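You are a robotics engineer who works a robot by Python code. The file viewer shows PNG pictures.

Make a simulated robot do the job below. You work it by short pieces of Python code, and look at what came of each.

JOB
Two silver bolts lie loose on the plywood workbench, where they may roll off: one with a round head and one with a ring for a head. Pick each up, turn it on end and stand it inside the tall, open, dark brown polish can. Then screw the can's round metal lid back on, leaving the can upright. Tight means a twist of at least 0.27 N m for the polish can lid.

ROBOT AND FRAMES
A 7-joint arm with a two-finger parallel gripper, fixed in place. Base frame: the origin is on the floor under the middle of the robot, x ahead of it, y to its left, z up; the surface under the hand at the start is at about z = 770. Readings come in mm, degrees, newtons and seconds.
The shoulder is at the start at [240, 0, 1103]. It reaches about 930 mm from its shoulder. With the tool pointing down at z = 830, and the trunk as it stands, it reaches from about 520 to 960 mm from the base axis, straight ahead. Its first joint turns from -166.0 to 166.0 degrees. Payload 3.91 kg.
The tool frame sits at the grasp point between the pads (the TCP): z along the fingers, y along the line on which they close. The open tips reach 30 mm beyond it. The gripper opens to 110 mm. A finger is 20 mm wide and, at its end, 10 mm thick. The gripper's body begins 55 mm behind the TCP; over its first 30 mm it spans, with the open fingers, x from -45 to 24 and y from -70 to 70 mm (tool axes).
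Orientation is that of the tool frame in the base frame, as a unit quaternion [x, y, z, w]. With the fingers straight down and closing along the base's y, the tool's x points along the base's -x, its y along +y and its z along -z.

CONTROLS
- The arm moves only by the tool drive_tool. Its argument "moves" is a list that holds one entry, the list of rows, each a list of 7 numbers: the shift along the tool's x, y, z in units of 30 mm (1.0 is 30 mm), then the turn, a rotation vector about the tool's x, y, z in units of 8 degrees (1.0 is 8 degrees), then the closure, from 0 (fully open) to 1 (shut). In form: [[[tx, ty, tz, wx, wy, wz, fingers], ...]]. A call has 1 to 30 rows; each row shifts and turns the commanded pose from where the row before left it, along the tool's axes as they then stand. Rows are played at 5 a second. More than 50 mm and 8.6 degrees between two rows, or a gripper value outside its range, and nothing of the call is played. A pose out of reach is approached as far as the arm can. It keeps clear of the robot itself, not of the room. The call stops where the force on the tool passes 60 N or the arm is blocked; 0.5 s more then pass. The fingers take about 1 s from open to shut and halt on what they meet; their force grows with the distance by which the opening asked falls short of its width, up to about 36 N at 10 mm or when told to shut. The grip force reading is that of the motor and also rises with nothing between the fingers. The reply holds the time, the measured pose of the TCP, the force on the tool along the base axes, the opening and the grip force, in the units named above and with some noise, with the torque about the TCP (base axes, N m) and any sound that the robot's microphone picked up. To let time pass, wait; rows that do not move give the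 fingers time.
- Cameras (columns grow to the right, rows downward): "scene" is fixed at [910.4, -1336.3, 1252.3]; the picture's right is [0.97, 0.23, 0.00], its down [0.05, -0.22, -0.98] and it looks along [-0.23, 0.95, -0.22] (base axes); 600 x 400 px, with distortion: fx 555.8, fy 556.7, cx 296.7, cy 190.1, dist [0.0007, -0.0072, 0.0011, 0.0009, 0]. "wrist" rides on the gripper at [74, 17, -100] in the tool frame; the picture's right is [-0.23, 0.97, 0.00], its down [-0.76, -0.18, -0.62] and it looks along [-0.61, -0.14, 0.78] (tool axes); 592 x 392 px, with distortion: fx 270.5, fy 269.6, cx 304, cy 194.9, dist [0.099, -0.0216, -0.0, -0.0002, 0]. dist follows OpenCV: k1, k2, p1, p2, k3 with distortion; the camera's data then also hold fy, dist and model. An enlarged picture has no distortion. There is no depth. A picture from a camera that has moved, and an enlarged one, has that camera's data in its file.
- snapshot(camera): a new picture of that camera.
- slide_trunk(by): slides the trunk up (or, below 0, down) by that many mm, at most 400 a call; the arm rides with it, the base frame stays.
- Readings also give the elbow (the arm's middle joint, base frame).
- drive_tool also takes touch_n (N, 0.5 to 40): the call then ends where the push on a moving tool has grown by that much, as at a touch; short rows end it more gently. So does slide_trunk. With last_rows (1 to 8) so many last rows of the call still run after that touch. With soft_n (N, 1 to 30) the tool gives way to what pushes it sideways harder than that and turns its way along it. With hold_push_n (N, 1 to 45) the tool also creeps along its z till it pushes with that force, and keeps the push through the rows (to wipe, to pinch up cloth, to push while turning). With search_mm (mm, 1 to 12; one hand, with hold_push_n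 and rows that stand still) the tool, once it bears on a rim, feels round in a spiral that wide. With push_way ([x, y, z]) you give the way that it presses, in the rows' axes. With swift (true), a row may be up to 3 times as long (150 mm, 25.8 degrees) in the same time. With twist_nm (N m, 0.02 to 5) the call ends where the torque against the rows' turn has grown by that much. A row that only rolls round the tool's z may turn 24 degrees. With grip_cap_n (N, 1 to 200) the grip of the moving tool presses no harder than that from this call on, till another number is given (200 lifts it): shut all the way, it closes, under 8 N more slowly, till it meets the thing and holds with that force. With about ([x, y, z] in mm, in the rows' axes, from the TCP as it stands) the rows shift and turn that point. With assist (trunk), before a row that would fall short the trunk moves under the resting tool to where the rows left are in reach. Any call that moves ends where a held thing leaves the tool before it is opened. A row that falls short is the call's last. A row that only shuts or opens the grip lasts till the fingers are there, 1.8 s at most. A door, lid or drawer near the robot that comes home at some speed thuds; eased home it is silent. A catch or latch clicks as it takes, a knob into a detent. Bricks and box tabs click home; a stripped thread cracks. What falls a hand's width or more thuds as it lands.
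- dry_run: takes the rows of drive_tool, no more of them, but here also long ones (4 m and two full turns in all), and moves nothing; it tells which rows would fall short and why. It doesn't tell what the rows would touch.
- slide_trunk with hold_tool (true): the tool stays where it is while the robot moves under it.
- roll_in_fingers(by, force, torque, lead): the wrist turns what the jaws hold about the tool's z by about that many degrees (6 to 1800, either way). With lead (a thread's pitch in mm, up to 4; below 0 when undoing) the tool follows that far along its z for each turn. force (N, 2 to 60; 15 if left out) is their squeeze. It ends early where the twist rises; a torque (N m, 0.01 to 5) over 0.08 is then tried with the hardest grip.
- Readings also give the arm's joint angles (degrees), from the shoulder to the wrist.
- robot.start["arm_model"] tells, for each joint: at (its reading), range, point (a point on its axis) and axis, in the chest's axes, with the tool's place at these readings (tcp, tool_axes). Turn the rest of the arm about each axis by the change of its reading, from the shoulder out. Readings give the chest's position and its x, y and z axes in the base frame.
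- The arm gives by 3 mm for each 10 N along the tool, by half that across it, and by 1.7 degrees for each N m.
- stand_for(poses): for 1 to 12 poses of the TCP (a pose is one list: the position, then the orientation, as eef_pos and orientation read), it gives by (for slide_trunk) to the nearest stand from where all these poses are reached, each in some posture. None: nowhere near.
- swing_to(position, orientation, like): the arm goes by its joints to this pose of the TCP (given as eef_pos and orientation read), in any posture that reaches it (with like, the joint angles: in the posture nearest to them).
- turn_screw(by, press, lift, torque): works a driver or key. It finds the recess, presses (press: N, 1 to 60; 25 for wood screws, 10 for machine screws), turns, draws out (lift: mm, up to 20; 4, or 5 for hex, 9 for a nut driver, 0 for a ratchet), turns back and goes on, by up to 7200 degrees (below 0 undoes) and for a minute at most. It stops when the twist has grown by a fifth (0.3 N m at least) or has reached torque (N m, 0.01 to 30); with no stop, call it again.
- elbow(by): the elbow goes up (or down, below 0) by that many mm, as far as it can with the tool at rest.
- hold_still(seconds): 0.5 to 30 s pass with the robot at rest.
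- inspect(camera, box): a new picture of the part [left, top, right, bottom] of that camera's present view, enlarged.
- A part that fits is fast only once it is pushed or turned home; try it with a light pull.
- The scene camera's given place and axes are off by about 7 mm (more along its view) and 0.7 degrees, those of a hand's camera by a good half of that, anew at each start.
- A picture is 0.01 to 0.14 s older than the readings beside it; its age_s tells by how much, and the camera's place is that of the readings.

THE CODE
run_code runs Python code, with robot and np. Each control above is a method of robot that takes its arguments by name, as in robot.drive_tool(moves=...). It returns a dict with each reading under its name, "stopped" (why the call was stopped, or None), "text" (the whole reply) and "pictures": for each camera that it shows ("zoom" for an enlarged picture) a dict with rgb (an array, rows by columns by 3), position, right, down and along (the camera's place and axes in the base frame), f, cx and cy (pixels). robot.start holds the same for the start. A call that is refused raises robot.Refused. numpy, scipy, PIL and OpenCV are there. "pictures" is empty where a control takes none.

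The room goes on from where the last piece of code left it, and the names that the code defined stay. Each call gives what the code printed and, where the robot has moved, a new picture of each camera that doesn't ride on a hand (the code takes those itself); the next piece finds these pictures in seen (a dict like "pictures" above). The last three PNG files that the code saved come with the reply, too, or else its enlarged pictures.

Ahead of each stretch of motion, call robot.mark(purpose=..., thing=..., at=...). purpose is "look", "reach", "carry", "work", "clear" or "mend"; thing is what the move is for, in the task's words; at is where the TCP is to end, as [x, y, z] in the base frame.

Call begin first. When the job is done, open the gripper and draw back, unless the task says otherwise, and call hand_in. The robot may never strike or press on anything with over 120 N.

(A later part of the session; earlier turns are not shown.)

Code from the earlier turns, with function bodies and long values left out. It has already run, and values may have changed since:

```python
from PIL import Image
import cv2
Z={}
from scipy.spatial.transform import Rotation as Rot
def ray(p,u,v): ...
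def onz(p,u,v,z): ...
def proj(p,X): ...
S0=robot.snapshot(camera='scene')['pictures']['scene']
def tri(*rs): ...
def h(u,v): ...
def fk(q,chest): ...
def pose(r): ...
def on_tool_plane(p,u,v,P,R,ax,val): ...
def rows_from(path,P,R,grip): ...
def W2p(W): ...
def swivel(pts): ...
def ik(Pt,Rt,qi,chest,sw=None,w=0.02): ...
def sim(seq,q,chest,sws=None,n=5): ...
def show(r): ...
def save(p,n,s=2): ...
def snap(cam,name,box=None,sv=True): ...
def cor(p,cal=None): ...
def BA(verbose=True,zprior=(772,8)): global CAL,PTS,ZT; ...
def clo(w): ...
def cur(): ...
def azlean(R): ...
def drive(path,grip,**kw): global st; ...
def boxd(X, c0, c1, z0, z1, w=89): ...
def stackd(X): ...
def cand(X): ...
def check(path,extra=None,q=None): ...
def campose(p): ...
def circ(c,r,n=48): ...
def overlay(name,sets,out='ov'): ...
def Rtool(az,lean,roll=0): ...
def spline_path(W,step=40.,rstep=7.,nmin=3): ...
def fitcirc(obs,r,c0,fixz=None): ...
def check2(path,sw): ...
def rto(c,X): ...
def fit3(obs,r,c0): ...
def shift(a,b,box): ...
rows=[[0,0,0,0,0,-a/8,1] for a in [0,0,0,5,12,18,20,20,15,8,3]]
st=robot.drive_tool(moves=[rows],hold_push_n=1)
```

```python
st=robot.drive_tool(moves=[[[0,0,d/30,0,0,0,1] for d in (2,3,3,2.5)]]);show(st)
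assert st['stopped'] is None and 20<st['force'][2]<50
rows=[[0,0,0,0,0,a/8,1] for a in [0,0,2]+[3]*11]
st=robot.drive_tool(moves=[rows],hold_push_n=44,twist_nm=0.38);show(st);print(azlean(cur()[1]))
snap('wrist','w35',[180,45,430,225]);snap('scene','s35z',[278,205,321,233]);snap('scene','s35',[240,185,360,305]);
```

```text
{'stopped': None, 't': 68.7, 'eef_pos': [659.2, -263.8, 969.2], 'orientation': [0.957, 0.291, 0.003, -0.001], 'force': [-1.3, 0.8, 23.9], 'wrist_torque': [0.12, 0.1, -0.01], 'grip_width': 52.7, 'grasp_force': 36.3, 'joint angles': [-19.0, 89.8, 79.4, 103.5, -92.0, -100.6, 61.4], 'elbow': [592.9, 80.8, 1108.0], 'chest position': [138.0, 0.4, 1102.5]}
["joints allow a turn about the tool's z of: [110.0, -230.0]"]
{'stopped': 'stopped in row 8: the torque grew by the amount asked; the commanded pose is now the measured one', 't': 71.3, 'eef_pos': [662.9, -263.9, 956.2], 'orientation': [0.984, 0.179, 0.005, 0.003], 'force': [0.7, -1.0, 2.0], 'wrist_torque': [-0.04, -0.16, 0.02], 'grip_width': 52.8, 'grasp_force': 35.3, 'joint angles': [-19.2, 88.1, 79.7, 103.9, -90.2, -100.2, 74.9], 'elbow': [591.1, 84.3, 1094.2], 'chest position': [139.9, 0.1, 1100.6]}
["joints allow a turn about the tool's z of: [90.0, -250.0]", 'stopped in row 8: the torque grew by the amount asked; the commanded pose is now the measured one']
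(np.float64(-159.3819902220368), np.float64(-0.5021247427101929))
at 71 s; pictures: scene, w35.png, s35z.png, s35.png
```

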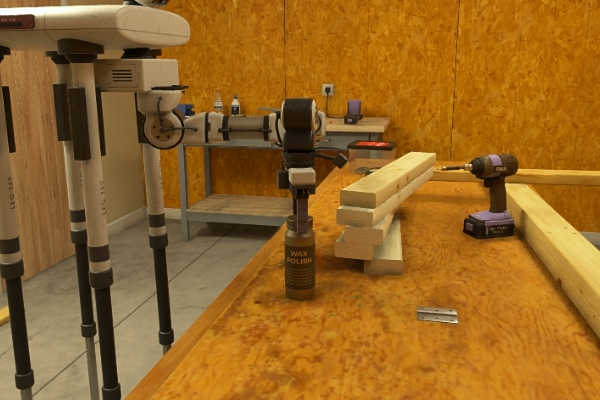

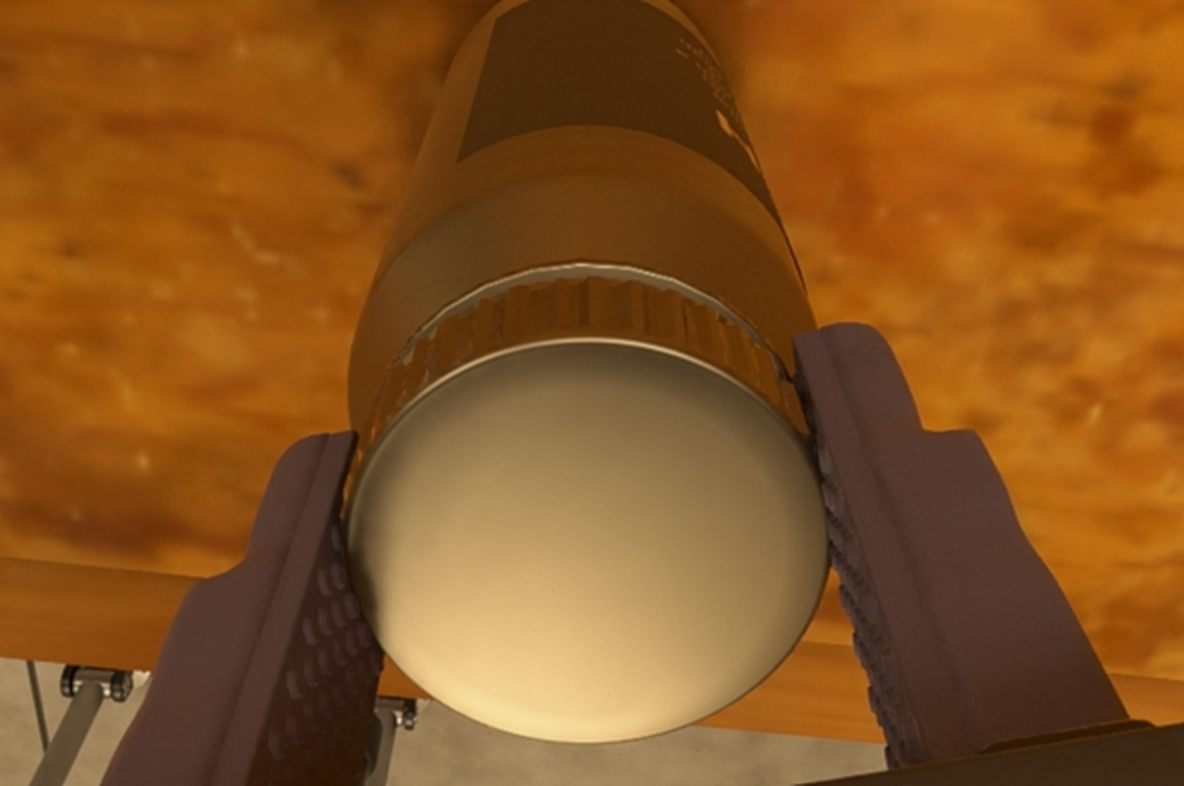

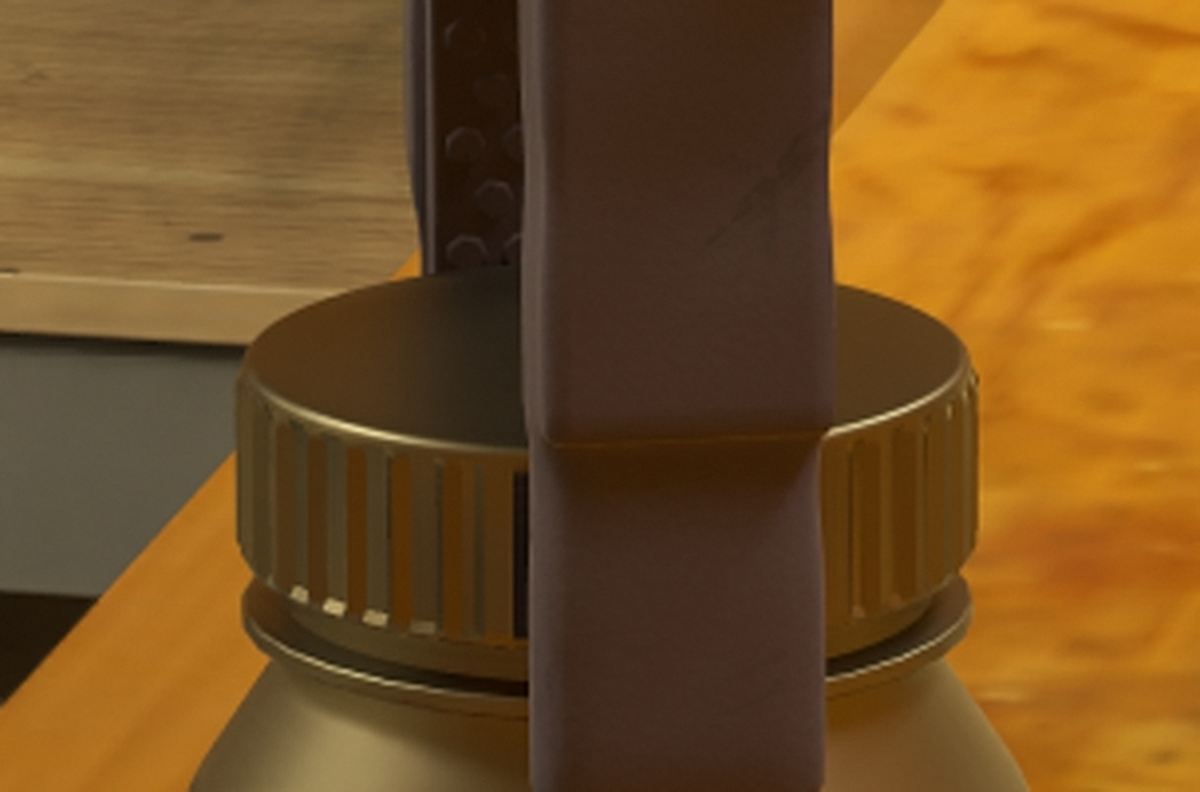

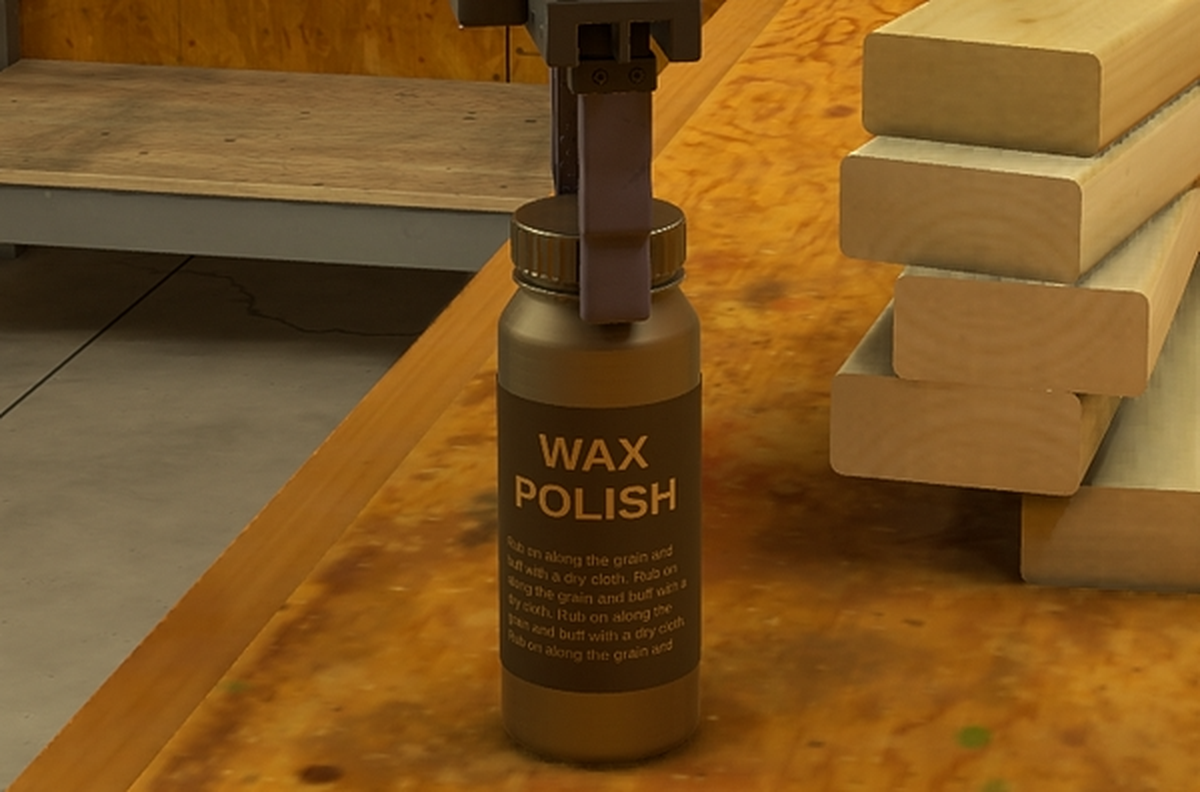

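```python
snap('wrist','w36',[250,90,360,150]);
def unwrap(k,ztop,r=27.2,dz=(0,14),cx=(-0.8,0.3)):
    p=Z[k];P,R=pose(p['st']);Pc=campose(p);c=cor(p)
    a=np.radians(np.arange(-45,70,0.1));zz=np.linspace(ztop+dz[0],ztop+dz[1],110)
    A,ZZ=np.meshgrid(a,zz);X=np.stack([cx[0]+r*np.cos(A),cx[1]+r*np.sin(A),ZZ],-1).reshape(-1,3)@R.T+Pc
    uv=proj(c,X).reshape(*A.shape,2).astype(np.float32)
    im=cv2.remap(p['rgb'],uv[...,0],uv[...,1],cv2.INTER_CUBIC).astype(float)
    return np.clip((im-im.mean())*2.5+128,0,255).astype(np.uint8)
P,R=cur();Pc=campose(Z['w35'])
for zt in (4,5,6):
    xl=fitcirc([('w35',*q) for q in [(350,545),(380,443),(465,367),(590,338),(715,367),(803,443),(831,540),(800,634),(712,713),(590,744),(470,714),(385,645)]],None,[660,-262,Pc[2]-zt],Pc[2]-zt);print(R.T@(xl[:3]-Pc))
    if zt==5: cc=R.T@(xl[:3]-Pc)
Image.fromarray(np.vstack([unwrap('w30',18),unwrap('w33',18),unwrap('w34',18),unwrap('w35',5,cx=cc),unwrap('w36',5,cx=cc),unwrap('w34',18,32,(45,75)),unwrap('w35',5,32,(45,75),cx=cc)])).save('unw.png')
```

```text
circ [ 663.29 -262.79  952.43   25.76] res [-0.01 -0.02  0.07 -0.02 -0.03  0.11  0.05 -0.24 -0.06  0.37 -0.16 -0.06]
[0.61 0.84 4.01]
circ [ 662.63 -262.89  951.43   26.  ] res [-0.01 -0.02  0.07 -0.02 -0.03  0.11  0.05 -0.24 -0.06  0.37 -0.16 -0.06]
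[-0.05  0.69  5.01]
circ [ 661.97 -262.99  950.43   26.24] res [-0.01 -0.02  0.08 -0.02 -0.03  0.11  0.05 -0.25 -0.06  0.37 -0.16 -0.06]
[-0.71  0.54  6.  ]
at 71 s; pictures: w36.png, unw.png
```

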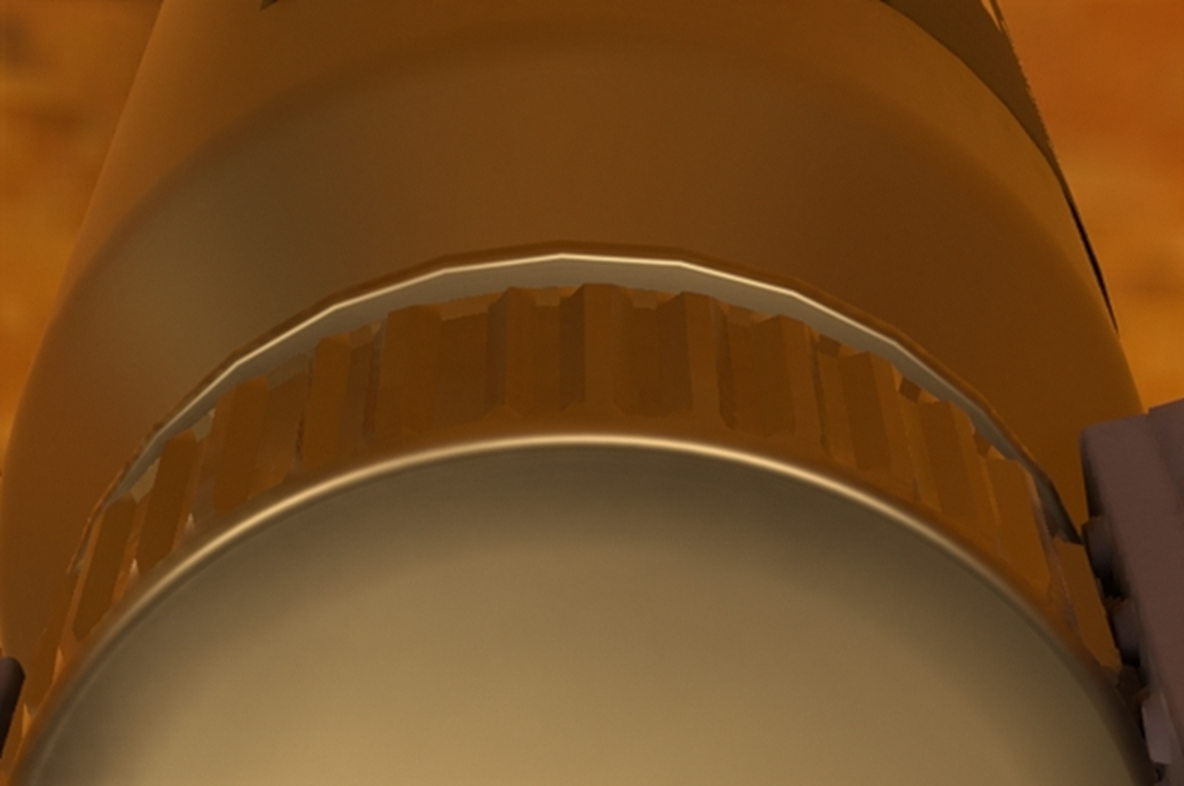

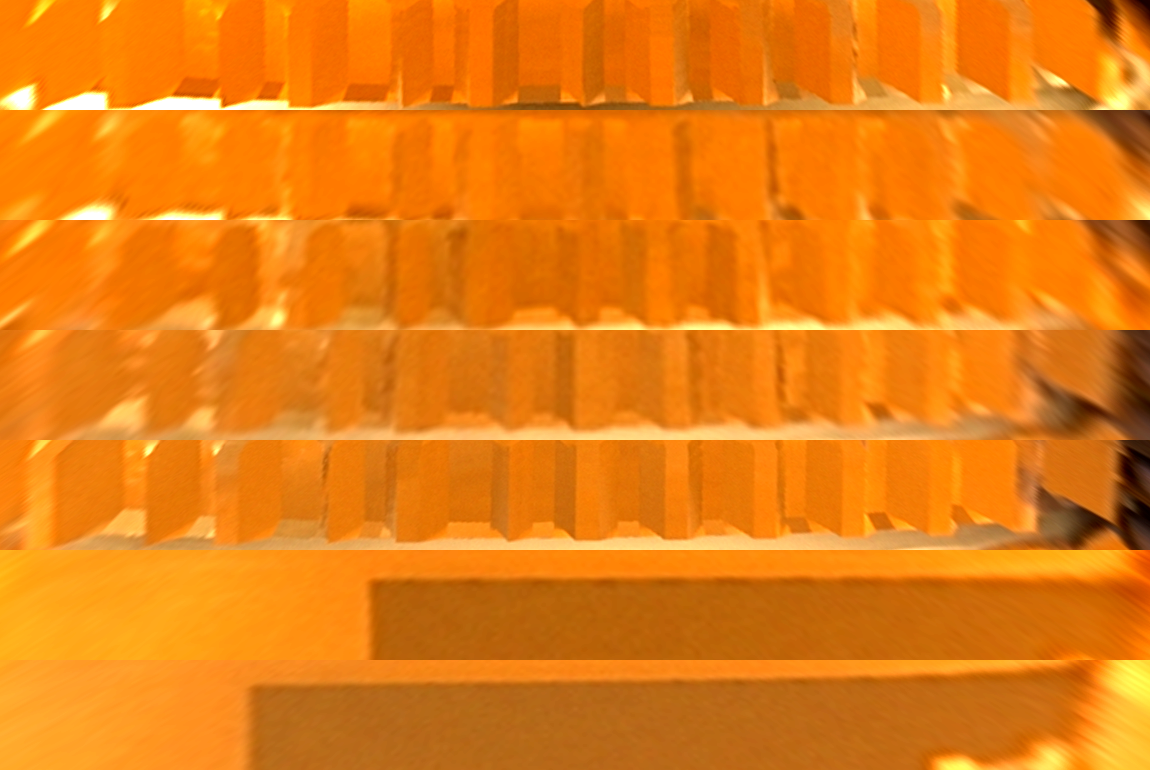

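```python
P,R=cur();a0,_=azlean(R);Rn=Rtool(a0,0)
robot.mark(purpose='mend',thing='lid of the polish can',at=[float(P[0]),float(P[1]),981.])
path=[(P,R),(P+[0,0,8],R),(P+[0,0,21],Rn),(P+[0,0,29],Rn),(P+[0,0,29],Rn)]
drive(path,[clo(63)]*4+[clo(35)])
snap('wrist','w37',[180,45,430,225]);snap('scene','s37z',[278,205,321,233]);snap('scene','s37',[240,185,360,305]);print(campose(Z['w37']))
```

```text
{'stopped': None, 't': 73.5, 'eef_pos': [661.1, -266.3, 983.8], 'orientation': [0.984, 0.179, -0.005, -0.001], 'force': [0.2, -0.2, -1.1], 'wrist_torque': [-0.01, -0.01, 0.0], 'grip_width': 34.7, 'grasp_force': 0.1, 'joint angles': [-18.9, 93.7, 80.1, 101.9, -96.2, -99.0, 75.5], 'elbow': [589.2, 84.0, 1127.9], 'chest position': [139.4, 0.8, 1100.0]}
["joints allow a turn about the tool's z of: [90.0, -250.0]"]
err [-1.8 -2.4 -1.4] [0.01 0.58 0.  ]
[ 662.06 -264.97  984.17]
at 74 s; pictures: scene, w37.png, s37z.png, s37.png
```

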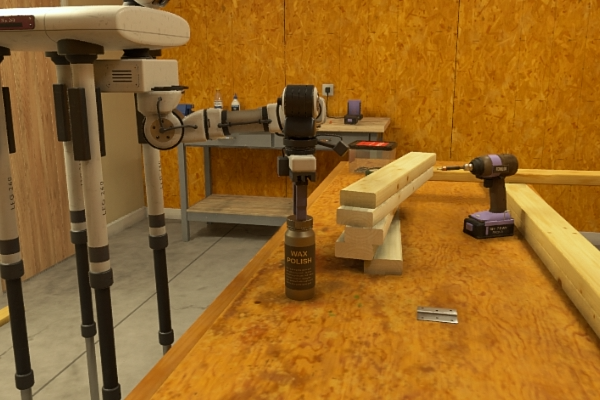

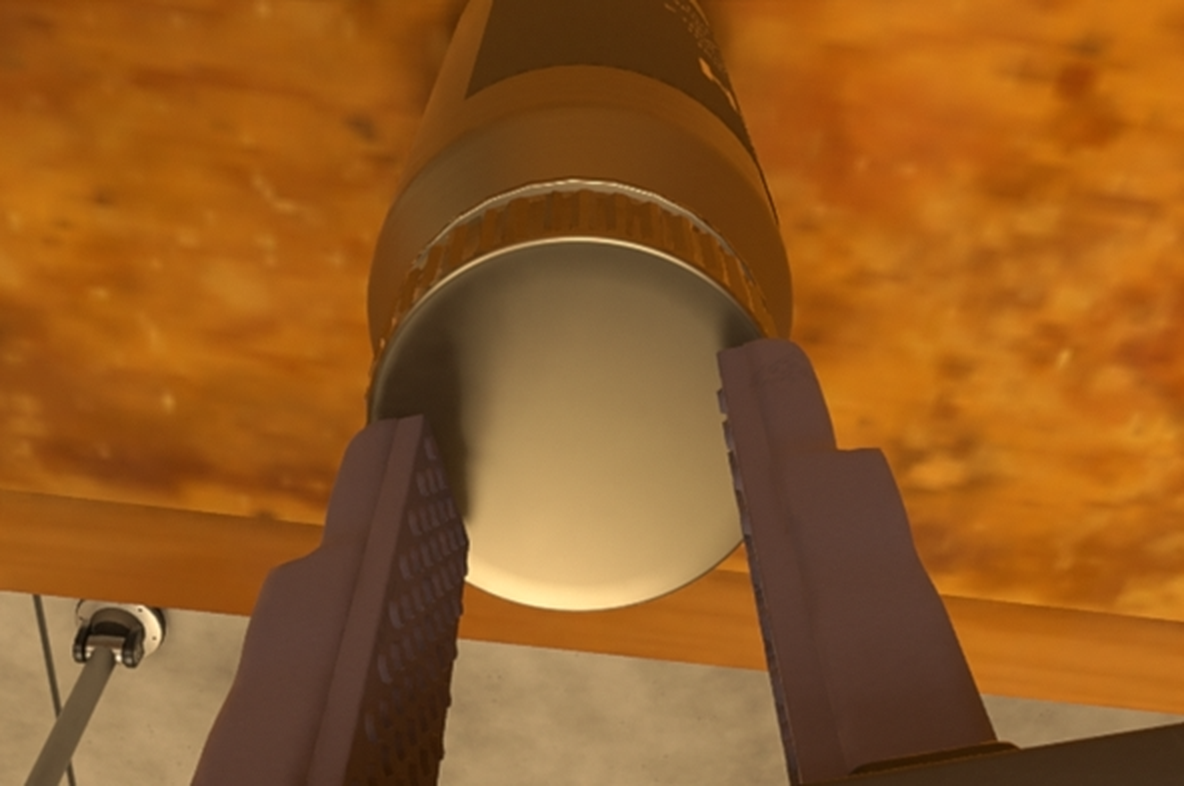

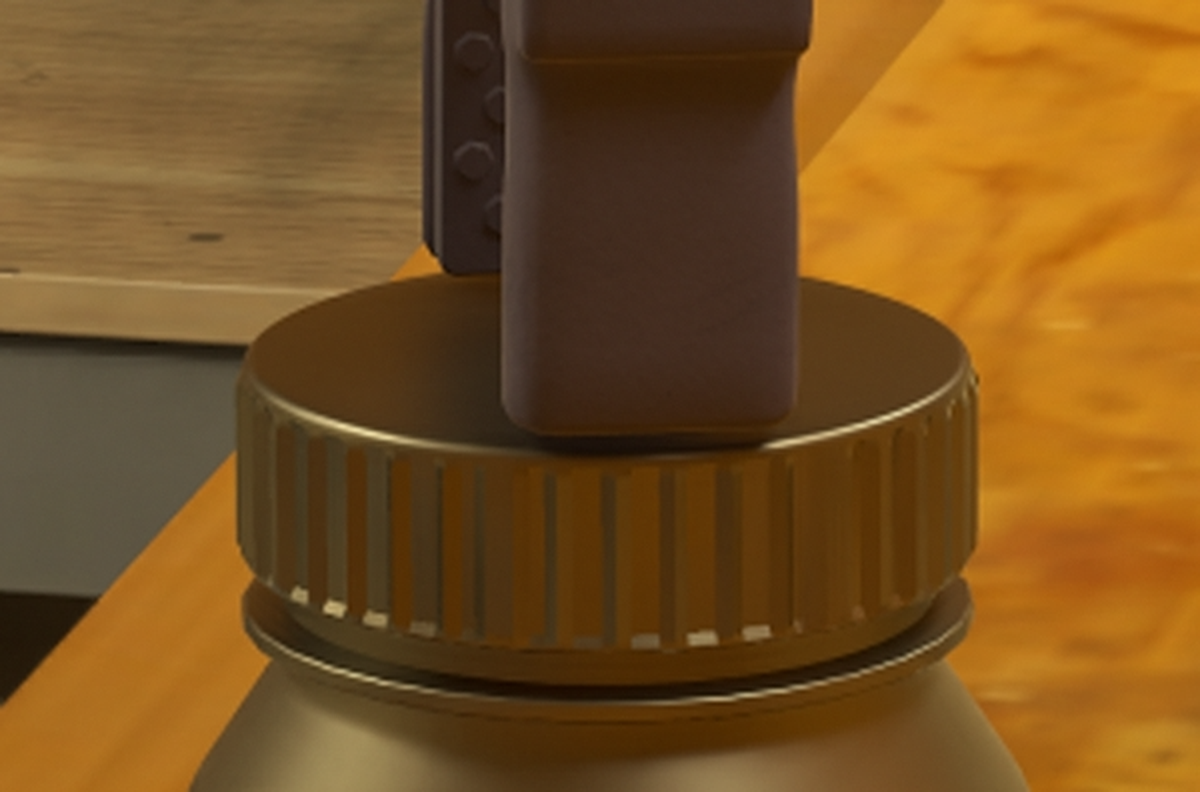

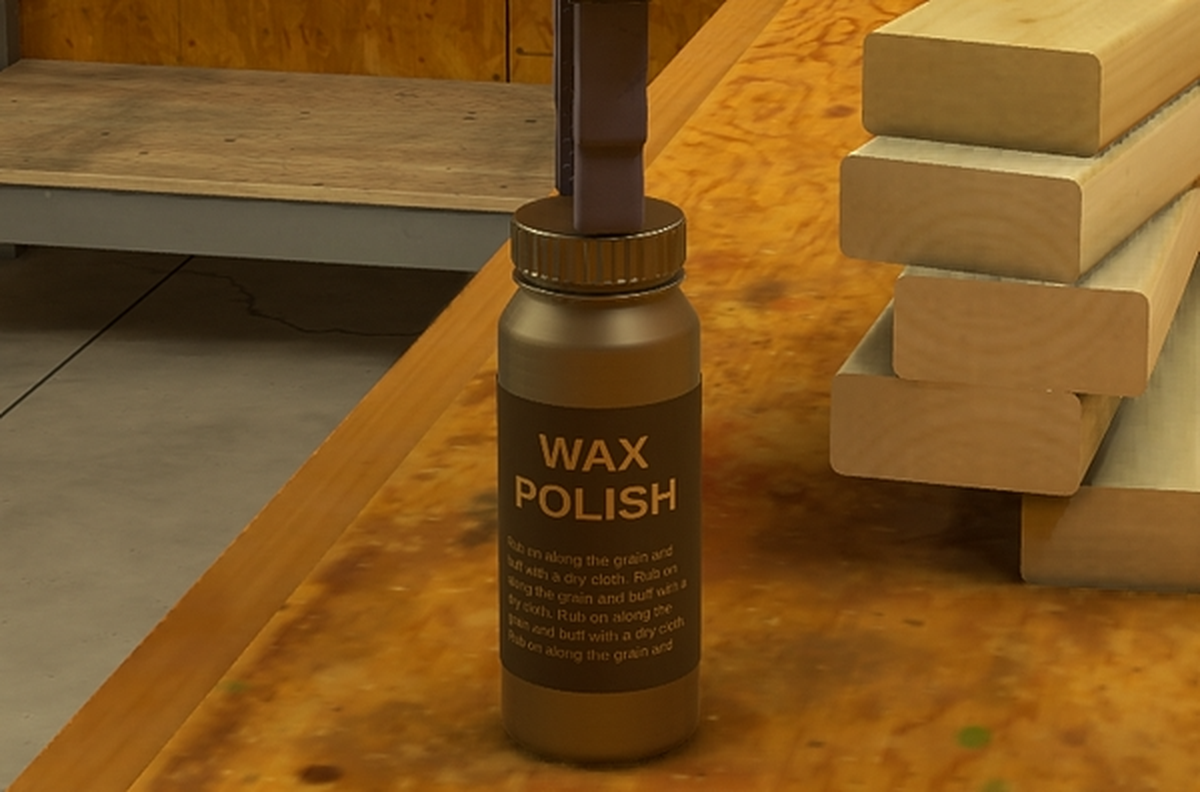

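```python
P,R=cur();Pc=campose(Z['w37'])
xl=fitcirc([('w37',*q) for q in [(371,410),(392,340),(450,273),(520,243),(580,236),(670,254),(740,308),(742,543),(670,595),(580,611),(500,596)]],None,[660,-262,Pc[2]-33],Pc[2]-33);lt=R.T@(xl[:3]-Pc);print(lt)
off=lt[:2]-[-0.4,0.3]
a0,_=azlean(R);w=np.degrees(Rot.from_matrix(R.T@Rtool(a0,0)).as_rotvec())*0.8
robot.mark(purpose='work',thing='lid of the polish can',at=[float(P[0]),float(P[1]),981.])
rows=[[off[0]/30,off[1]/30,1.2/30,w[0]/8,w[1]/8,0,clo(35)]]+[[0,0,d/30,0,0,0,clo(35)] for d in (1.8,2.5,3.5,4,3.5,2)]
st=robot.drive_tool(moves=[rows]);show(st)
assert st['stopped'] is None and 20<st['force'][2]<52
snap('wrist','w38',[250,45,360,135],sv=False)
rows=[[0,0,0,0,0,a/8,clo(35)] for a in [0,0,1.5]+[2.5]*9]
st=robot.drive_tool(moves=[rows],hold_push_n=45,twist_nm=0.5);show(st);print(azlean(cur()[1]))
snap('wrist','w39',[250,45,360,135],sv=False);snap('scene','s39z',[278,205,321,233]);snap('scene','s39',[240,185,360,305]);
Image.fromarray(np.vstack([unwrap('w38',30),unwrap('w39',30),unwrap('w38',30,32,(45,75)),unwrap('w39',30,32,(45,75))])).save('unw.png')
```

```text
circ [ 661.24 -264.16  951.17   26.64] res [-0.14 -0.1   0.24  0.09  0.05  0.11 -0.36 -0.04  0.27 -0.   -0.11]
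[-0.17 -0.92 33.01]
{'stopped': None, 't': 75.1, 'eef_pos': [661.4, -263.7, 980.3], 'orientation': [0.984, 0.178, 0.004, 0.001], 'force': [-0.4, 1.2, 36.4], 'wrist_torque': [0.12, 0.12, -0.01], 'grip_width': 34.7, 'grasp_force': 0.1, 'joint angles': [-19.2, 93.1, 80.2, 102.6, -95.0, -98.7, 75.3], 'elbow': [591.8, 85.4, 1128.2], 'chest position': [138.2, 1.2, 1101.4]}
["joints allow a turn about the tool's z of: [90.0, -250.0]"]
{'stopped': None, 't': 79.2, 'eef_pos': [661.9, -263.6, 980.1], 'orientation': [1.0, -0.026, 0.003, 0.002], 'force': [-0.8, 0.8, 45.7], 'wrist_torque': [0.15, 0.1, 0.34], 'grip_width': 34.7, 'grasp_force': 0.2, 'joint angles': [-19.0, 91.8, 79.2, 102.5, -93.9, -99.9, 98.9], 'elbow': [591.8, 84.0, 1116.6], 'chest position': [137.7, 1.4, 1101.2]}
["joints allow a turn about the tool's z of: [70.0, -270.0]"]
(np.float64(177.02061927087405), np.float64(-0.3494999622373044))
at 79 s; pictures: scene, s39z.png, s39.png, unw.png
```

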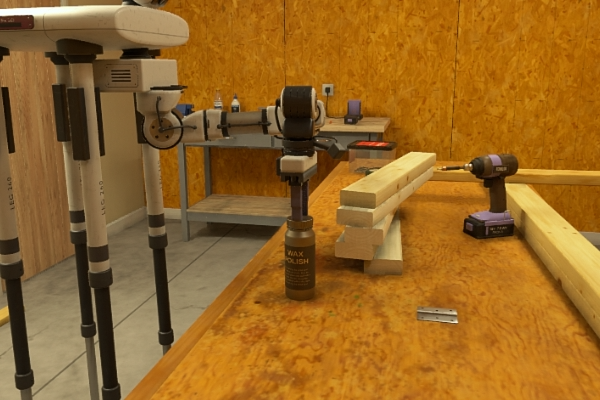

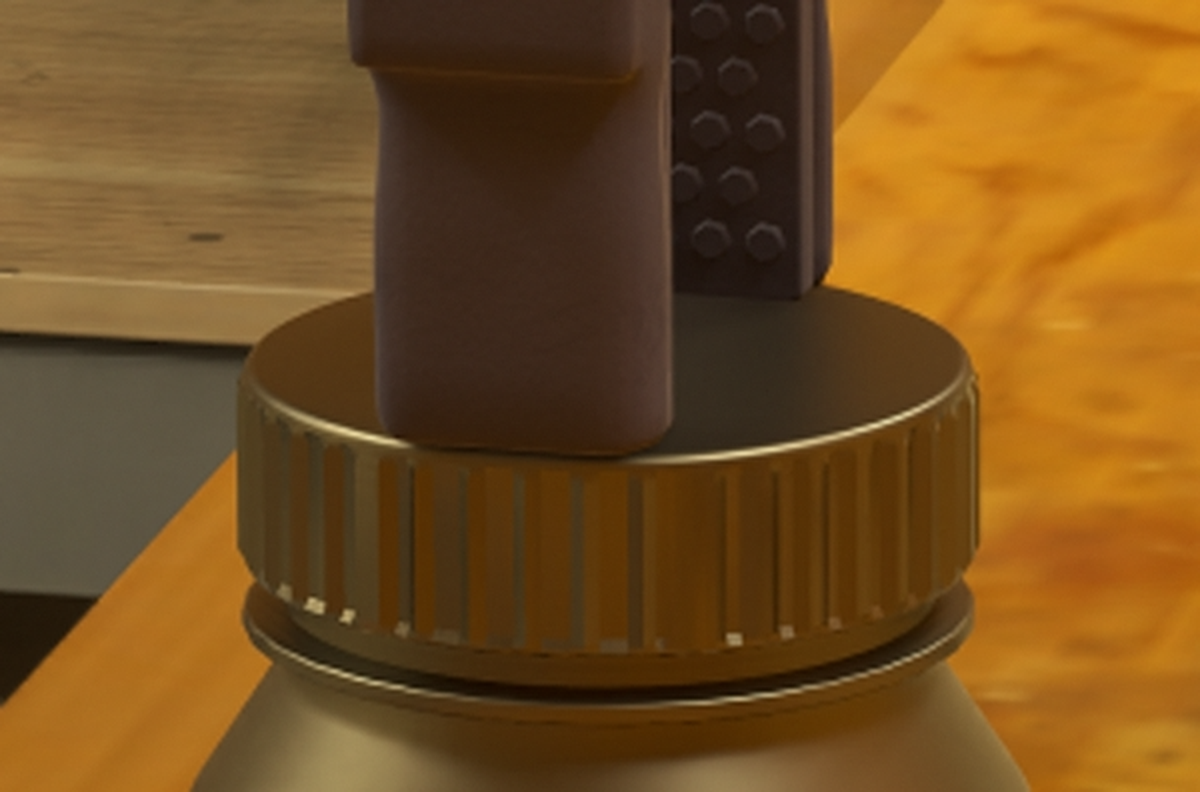

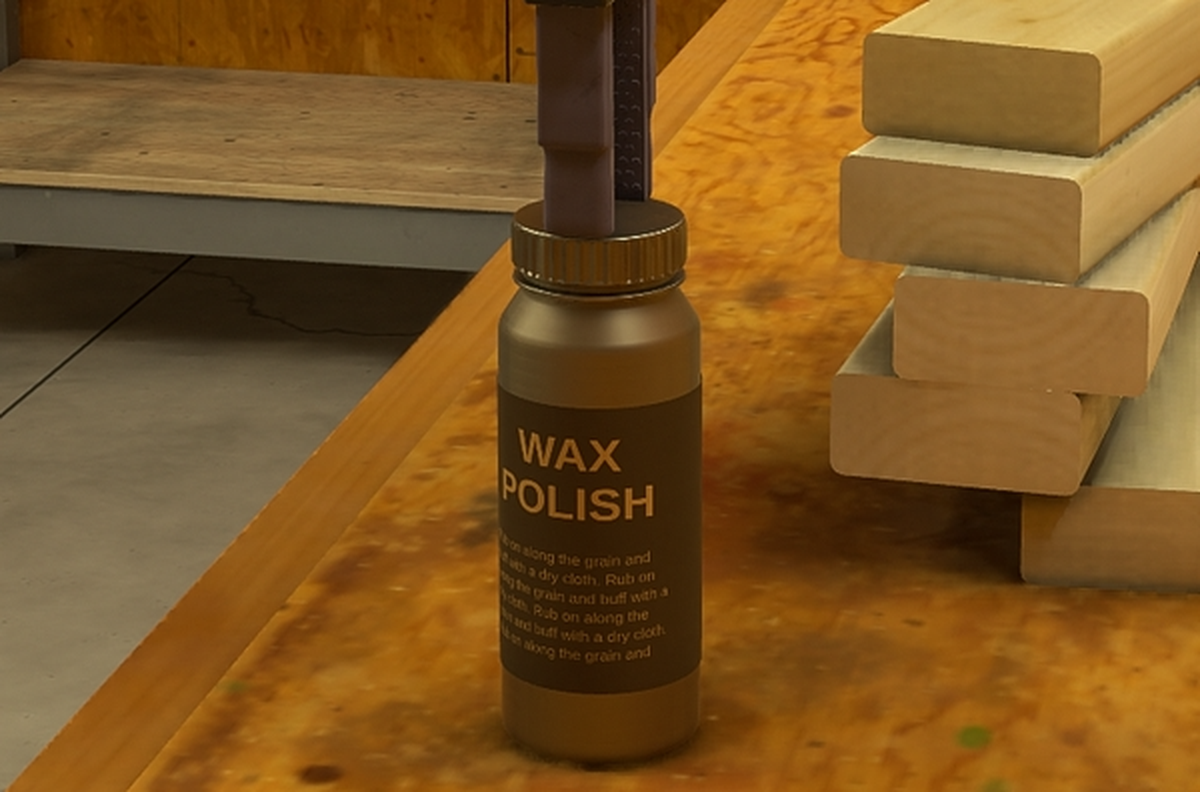

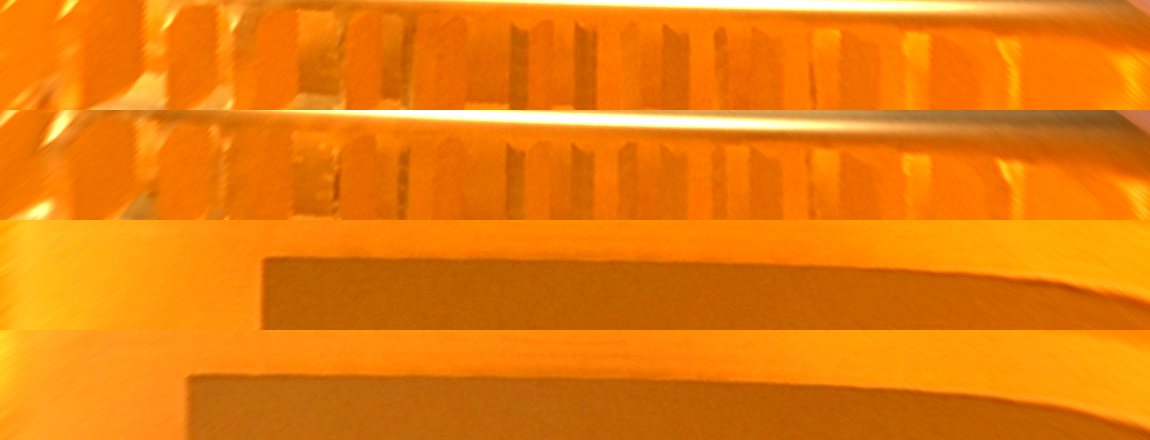

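```python
g=clo(35)
rows=[[0,0,2.0/30,0,0,0,g],[0,0,1.8/30,0,0,1/8,g]]+[[0,0,0,0,0,a/8,g] for a in (2.5,2.5,1.5)]
st=robot.drive_tool(moves=[rows]);show(st);print(azlean(cur()[1]))
snap('wrist','w40',[250,45,360,135],sv=False);snap('scene','s40',[240,185,360,305]);
Image.fromarray(np.vstack([unwrap('w39',30),unwrap('w40',30),unwrap('w39',30,32,(45,75)),unwrap('w40',30,32,(45,75))])).save('unw.png')
```

```text
{'stopped': None, 't': 80.7, 'eef_pos': [661.4, -263.6, 980.0], 'orientation': [0.996, -0.088, 0.005, 0.003], 'force': [-0.8, -0.2, 51.8], 'wrist_torque': [0.16, 0.1, 0.43], 'grip_width': 34.7, 'grasp_force': 0.0, 'joint angles': [-19.0, 91.4, 79.0, 102.7, -93.5, -100.1, 106.1], 'elbow': [593.4, 83.9, 1113.9], 'chest position': [137.5, 0.8, 1098.9]}
["joints allow a turn about the tool's z of: [60.0, -280.0]"]
(np.float64(169.90013522240895), np.float64(-0.6010685896051945))
at 81 s; pictures: scene, s40.png, unw.png
```

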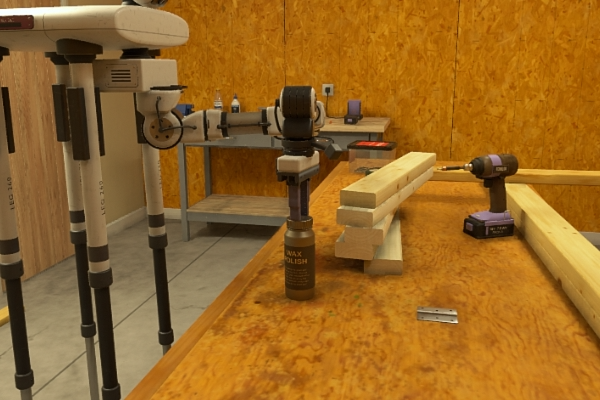

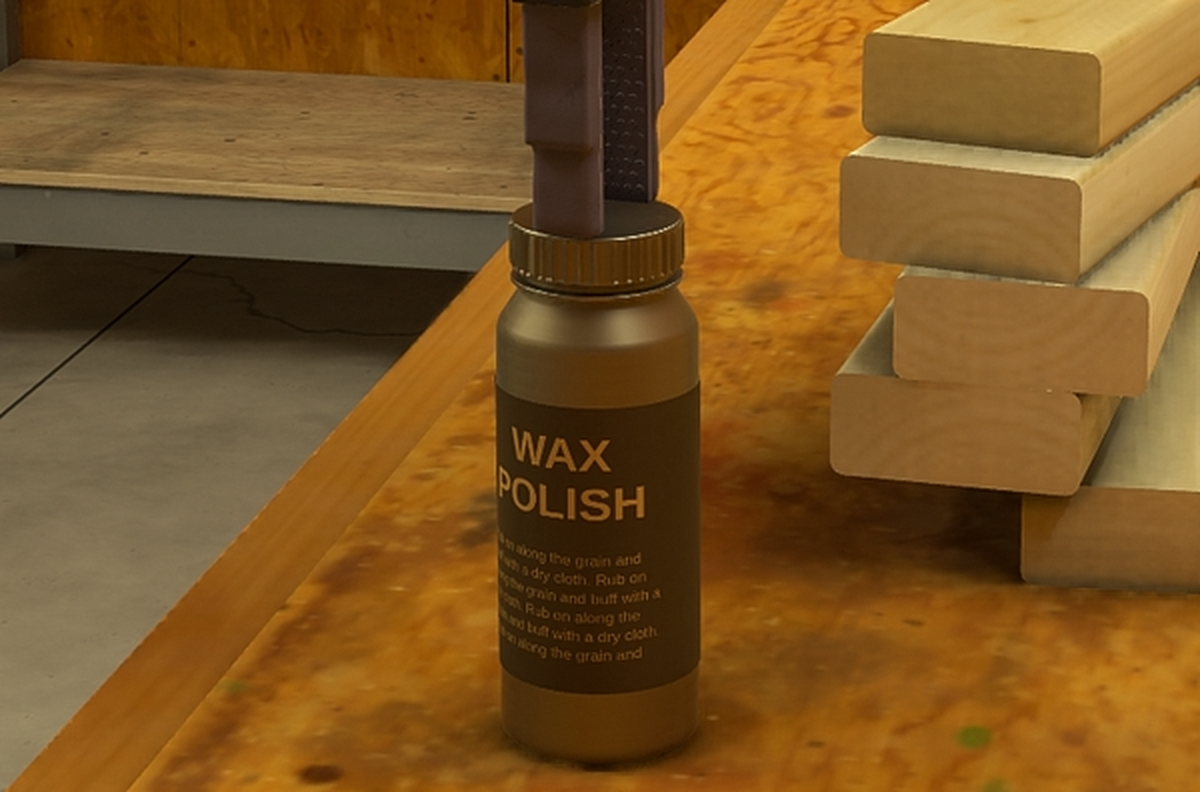

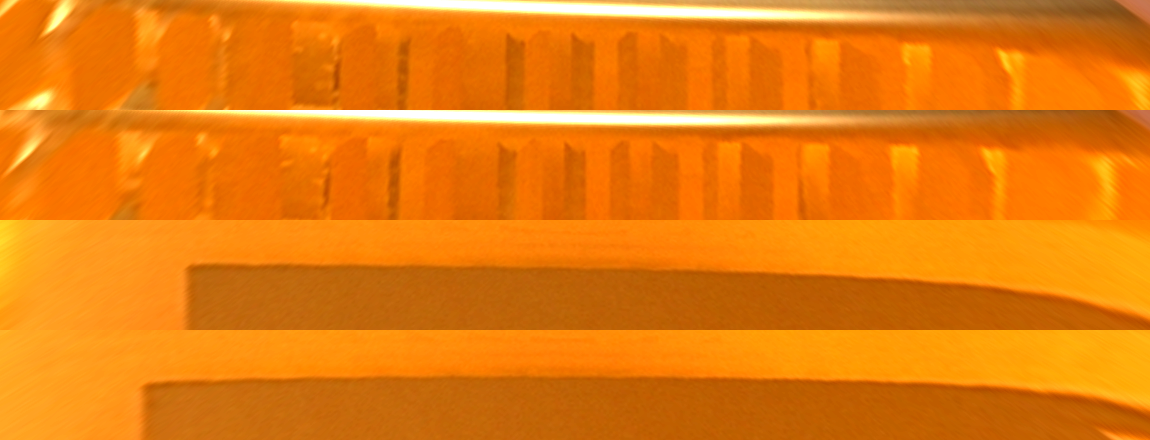

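```python
robot.mark(purpose='clear',thing='lid of the polish can',at=[661.,-264.,1070.])
ds=[4,7,8,9,14,22,25,18,7];gs=[g]*5+[clo(60),clo(85),0,0]
rows=[[0,0,-d/30,0,0,0,gi] for d,gi in zip(ds,gs)]
print(robot.dry_run(moves=[rows])['text'])
st=robot.drive_tool(moves=[rows]);show(st)
snap('scene','s41',[240,185,360,305]);snap('wrist','w41');p=snap('scene','s42',sv=False)
a=S0['rgb'].mean(2);b=p['rgb'].mean(2);b=b*a.mean()/b.mean()
Image.fromarray(np.clip(np.stack([a,b,b],2),0,255).astype(np.uint8)).resize((1200,800),Image.LANCZOS).save('cmp.png')
```

```text
every row is in reach
{'stopped': None, 't': 82.9, 'eef_pos': [663.5, -264.6, 1069.2], 'orientation': [0.995, -0.097, 0.0, -0.001], 'force': [0.4, 0.2, -0.6], 'wrist_torque': [-0.02, -0.01, 0.02], 'grip_width': 109.8, 'grasp_force': 0.1, 'joint angles': [-18.5, 102.8, 75.7, 97.7, -104.9, -102.1, 108.8], 'elbow': [579.2, 77.8, 1192.5], 'chest position': [139.7, 0.8, 1102.8]}
["joints allow a turn about the tool's z of: [60.0, -290.0]"]
at 83 s; pictures: scene, s41.png, w41.png, cmp.png
```

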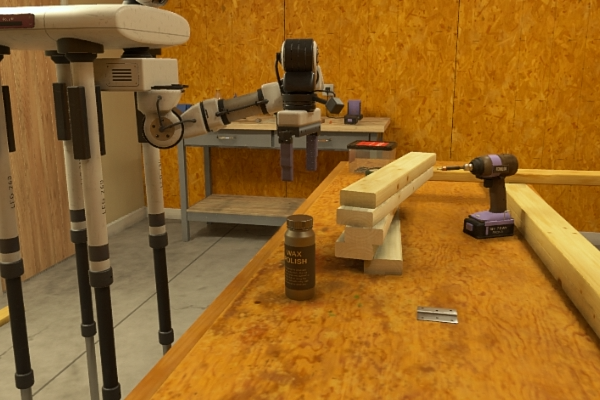

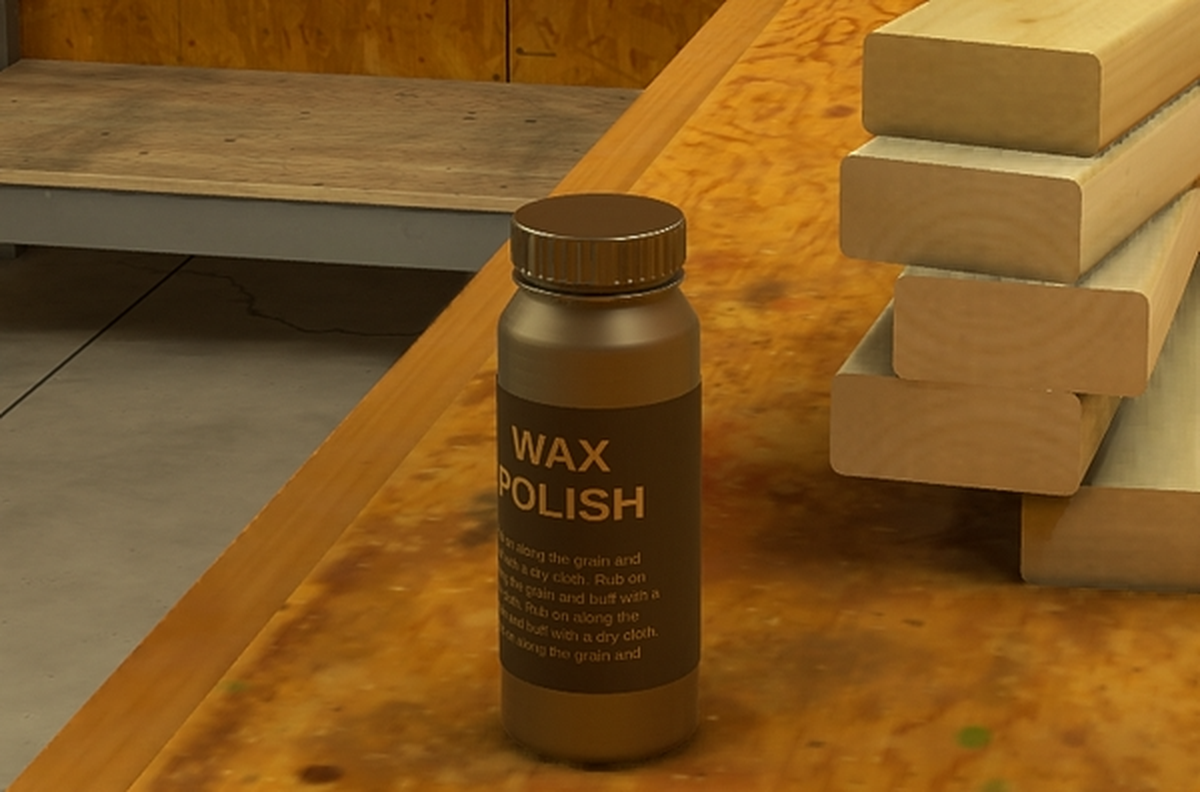

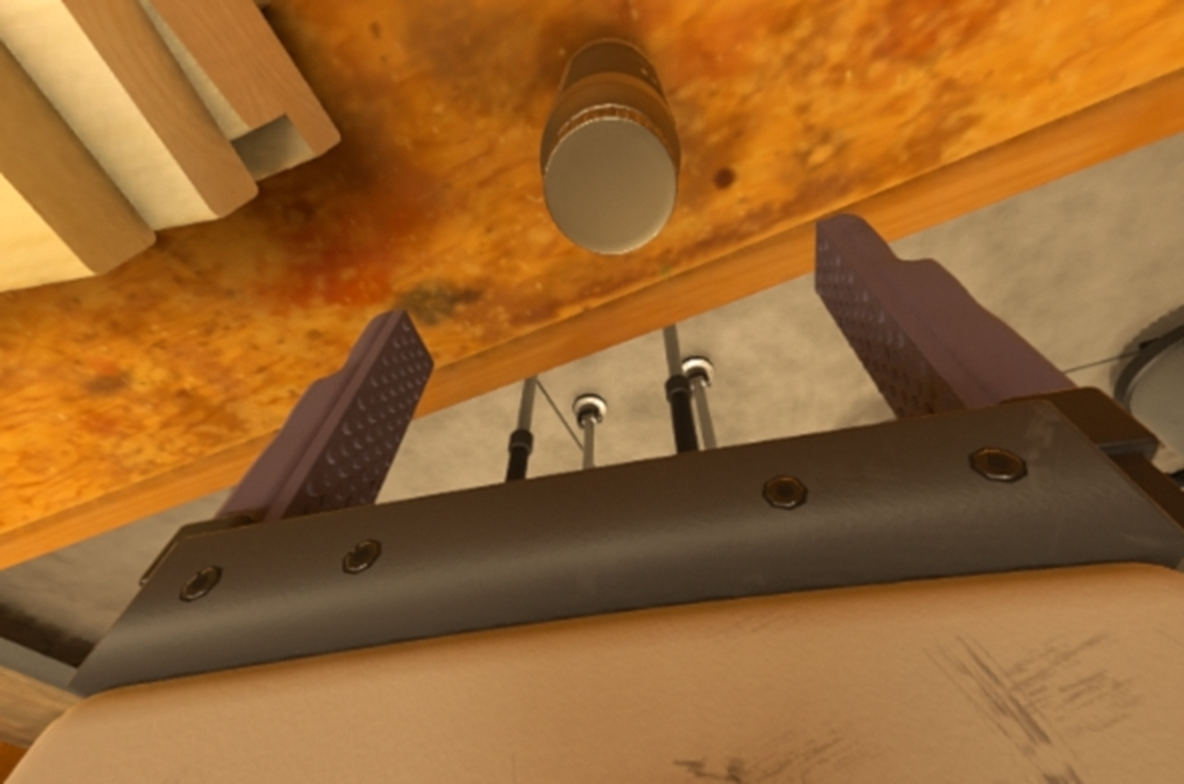

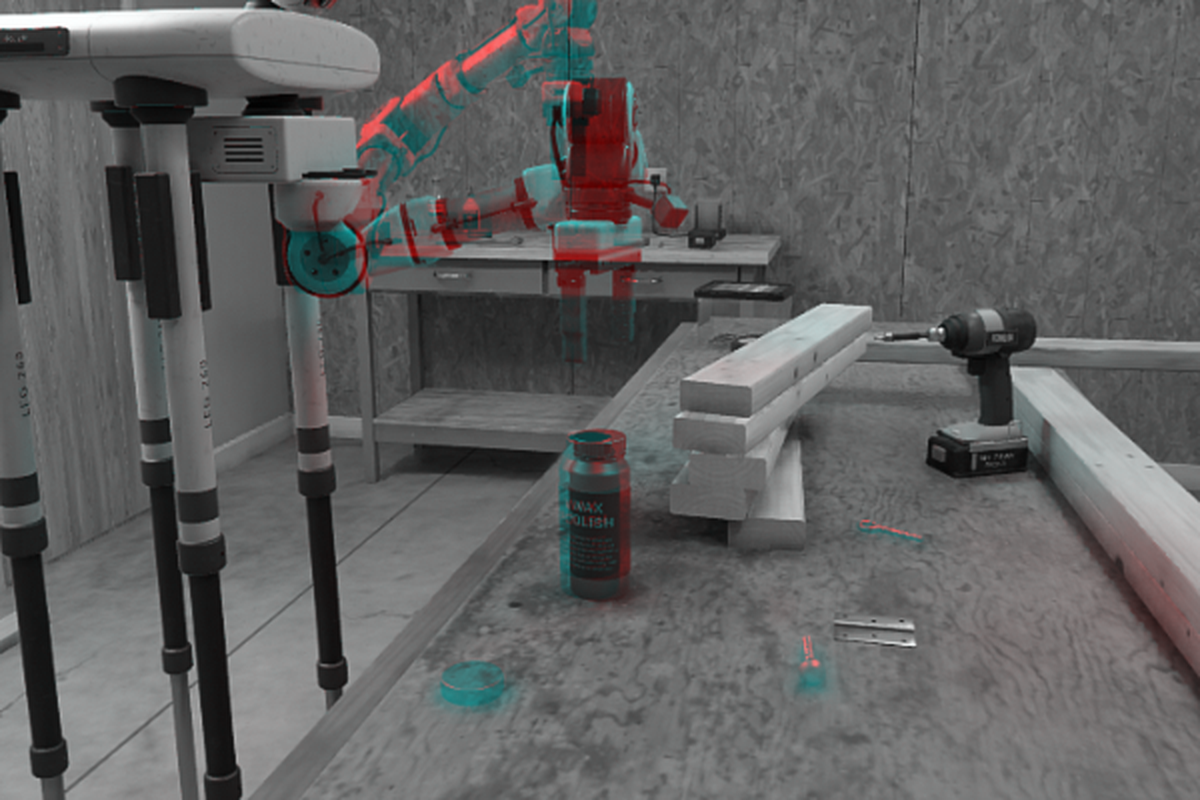

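Request:
hand_in()

```text
Handed in.
```

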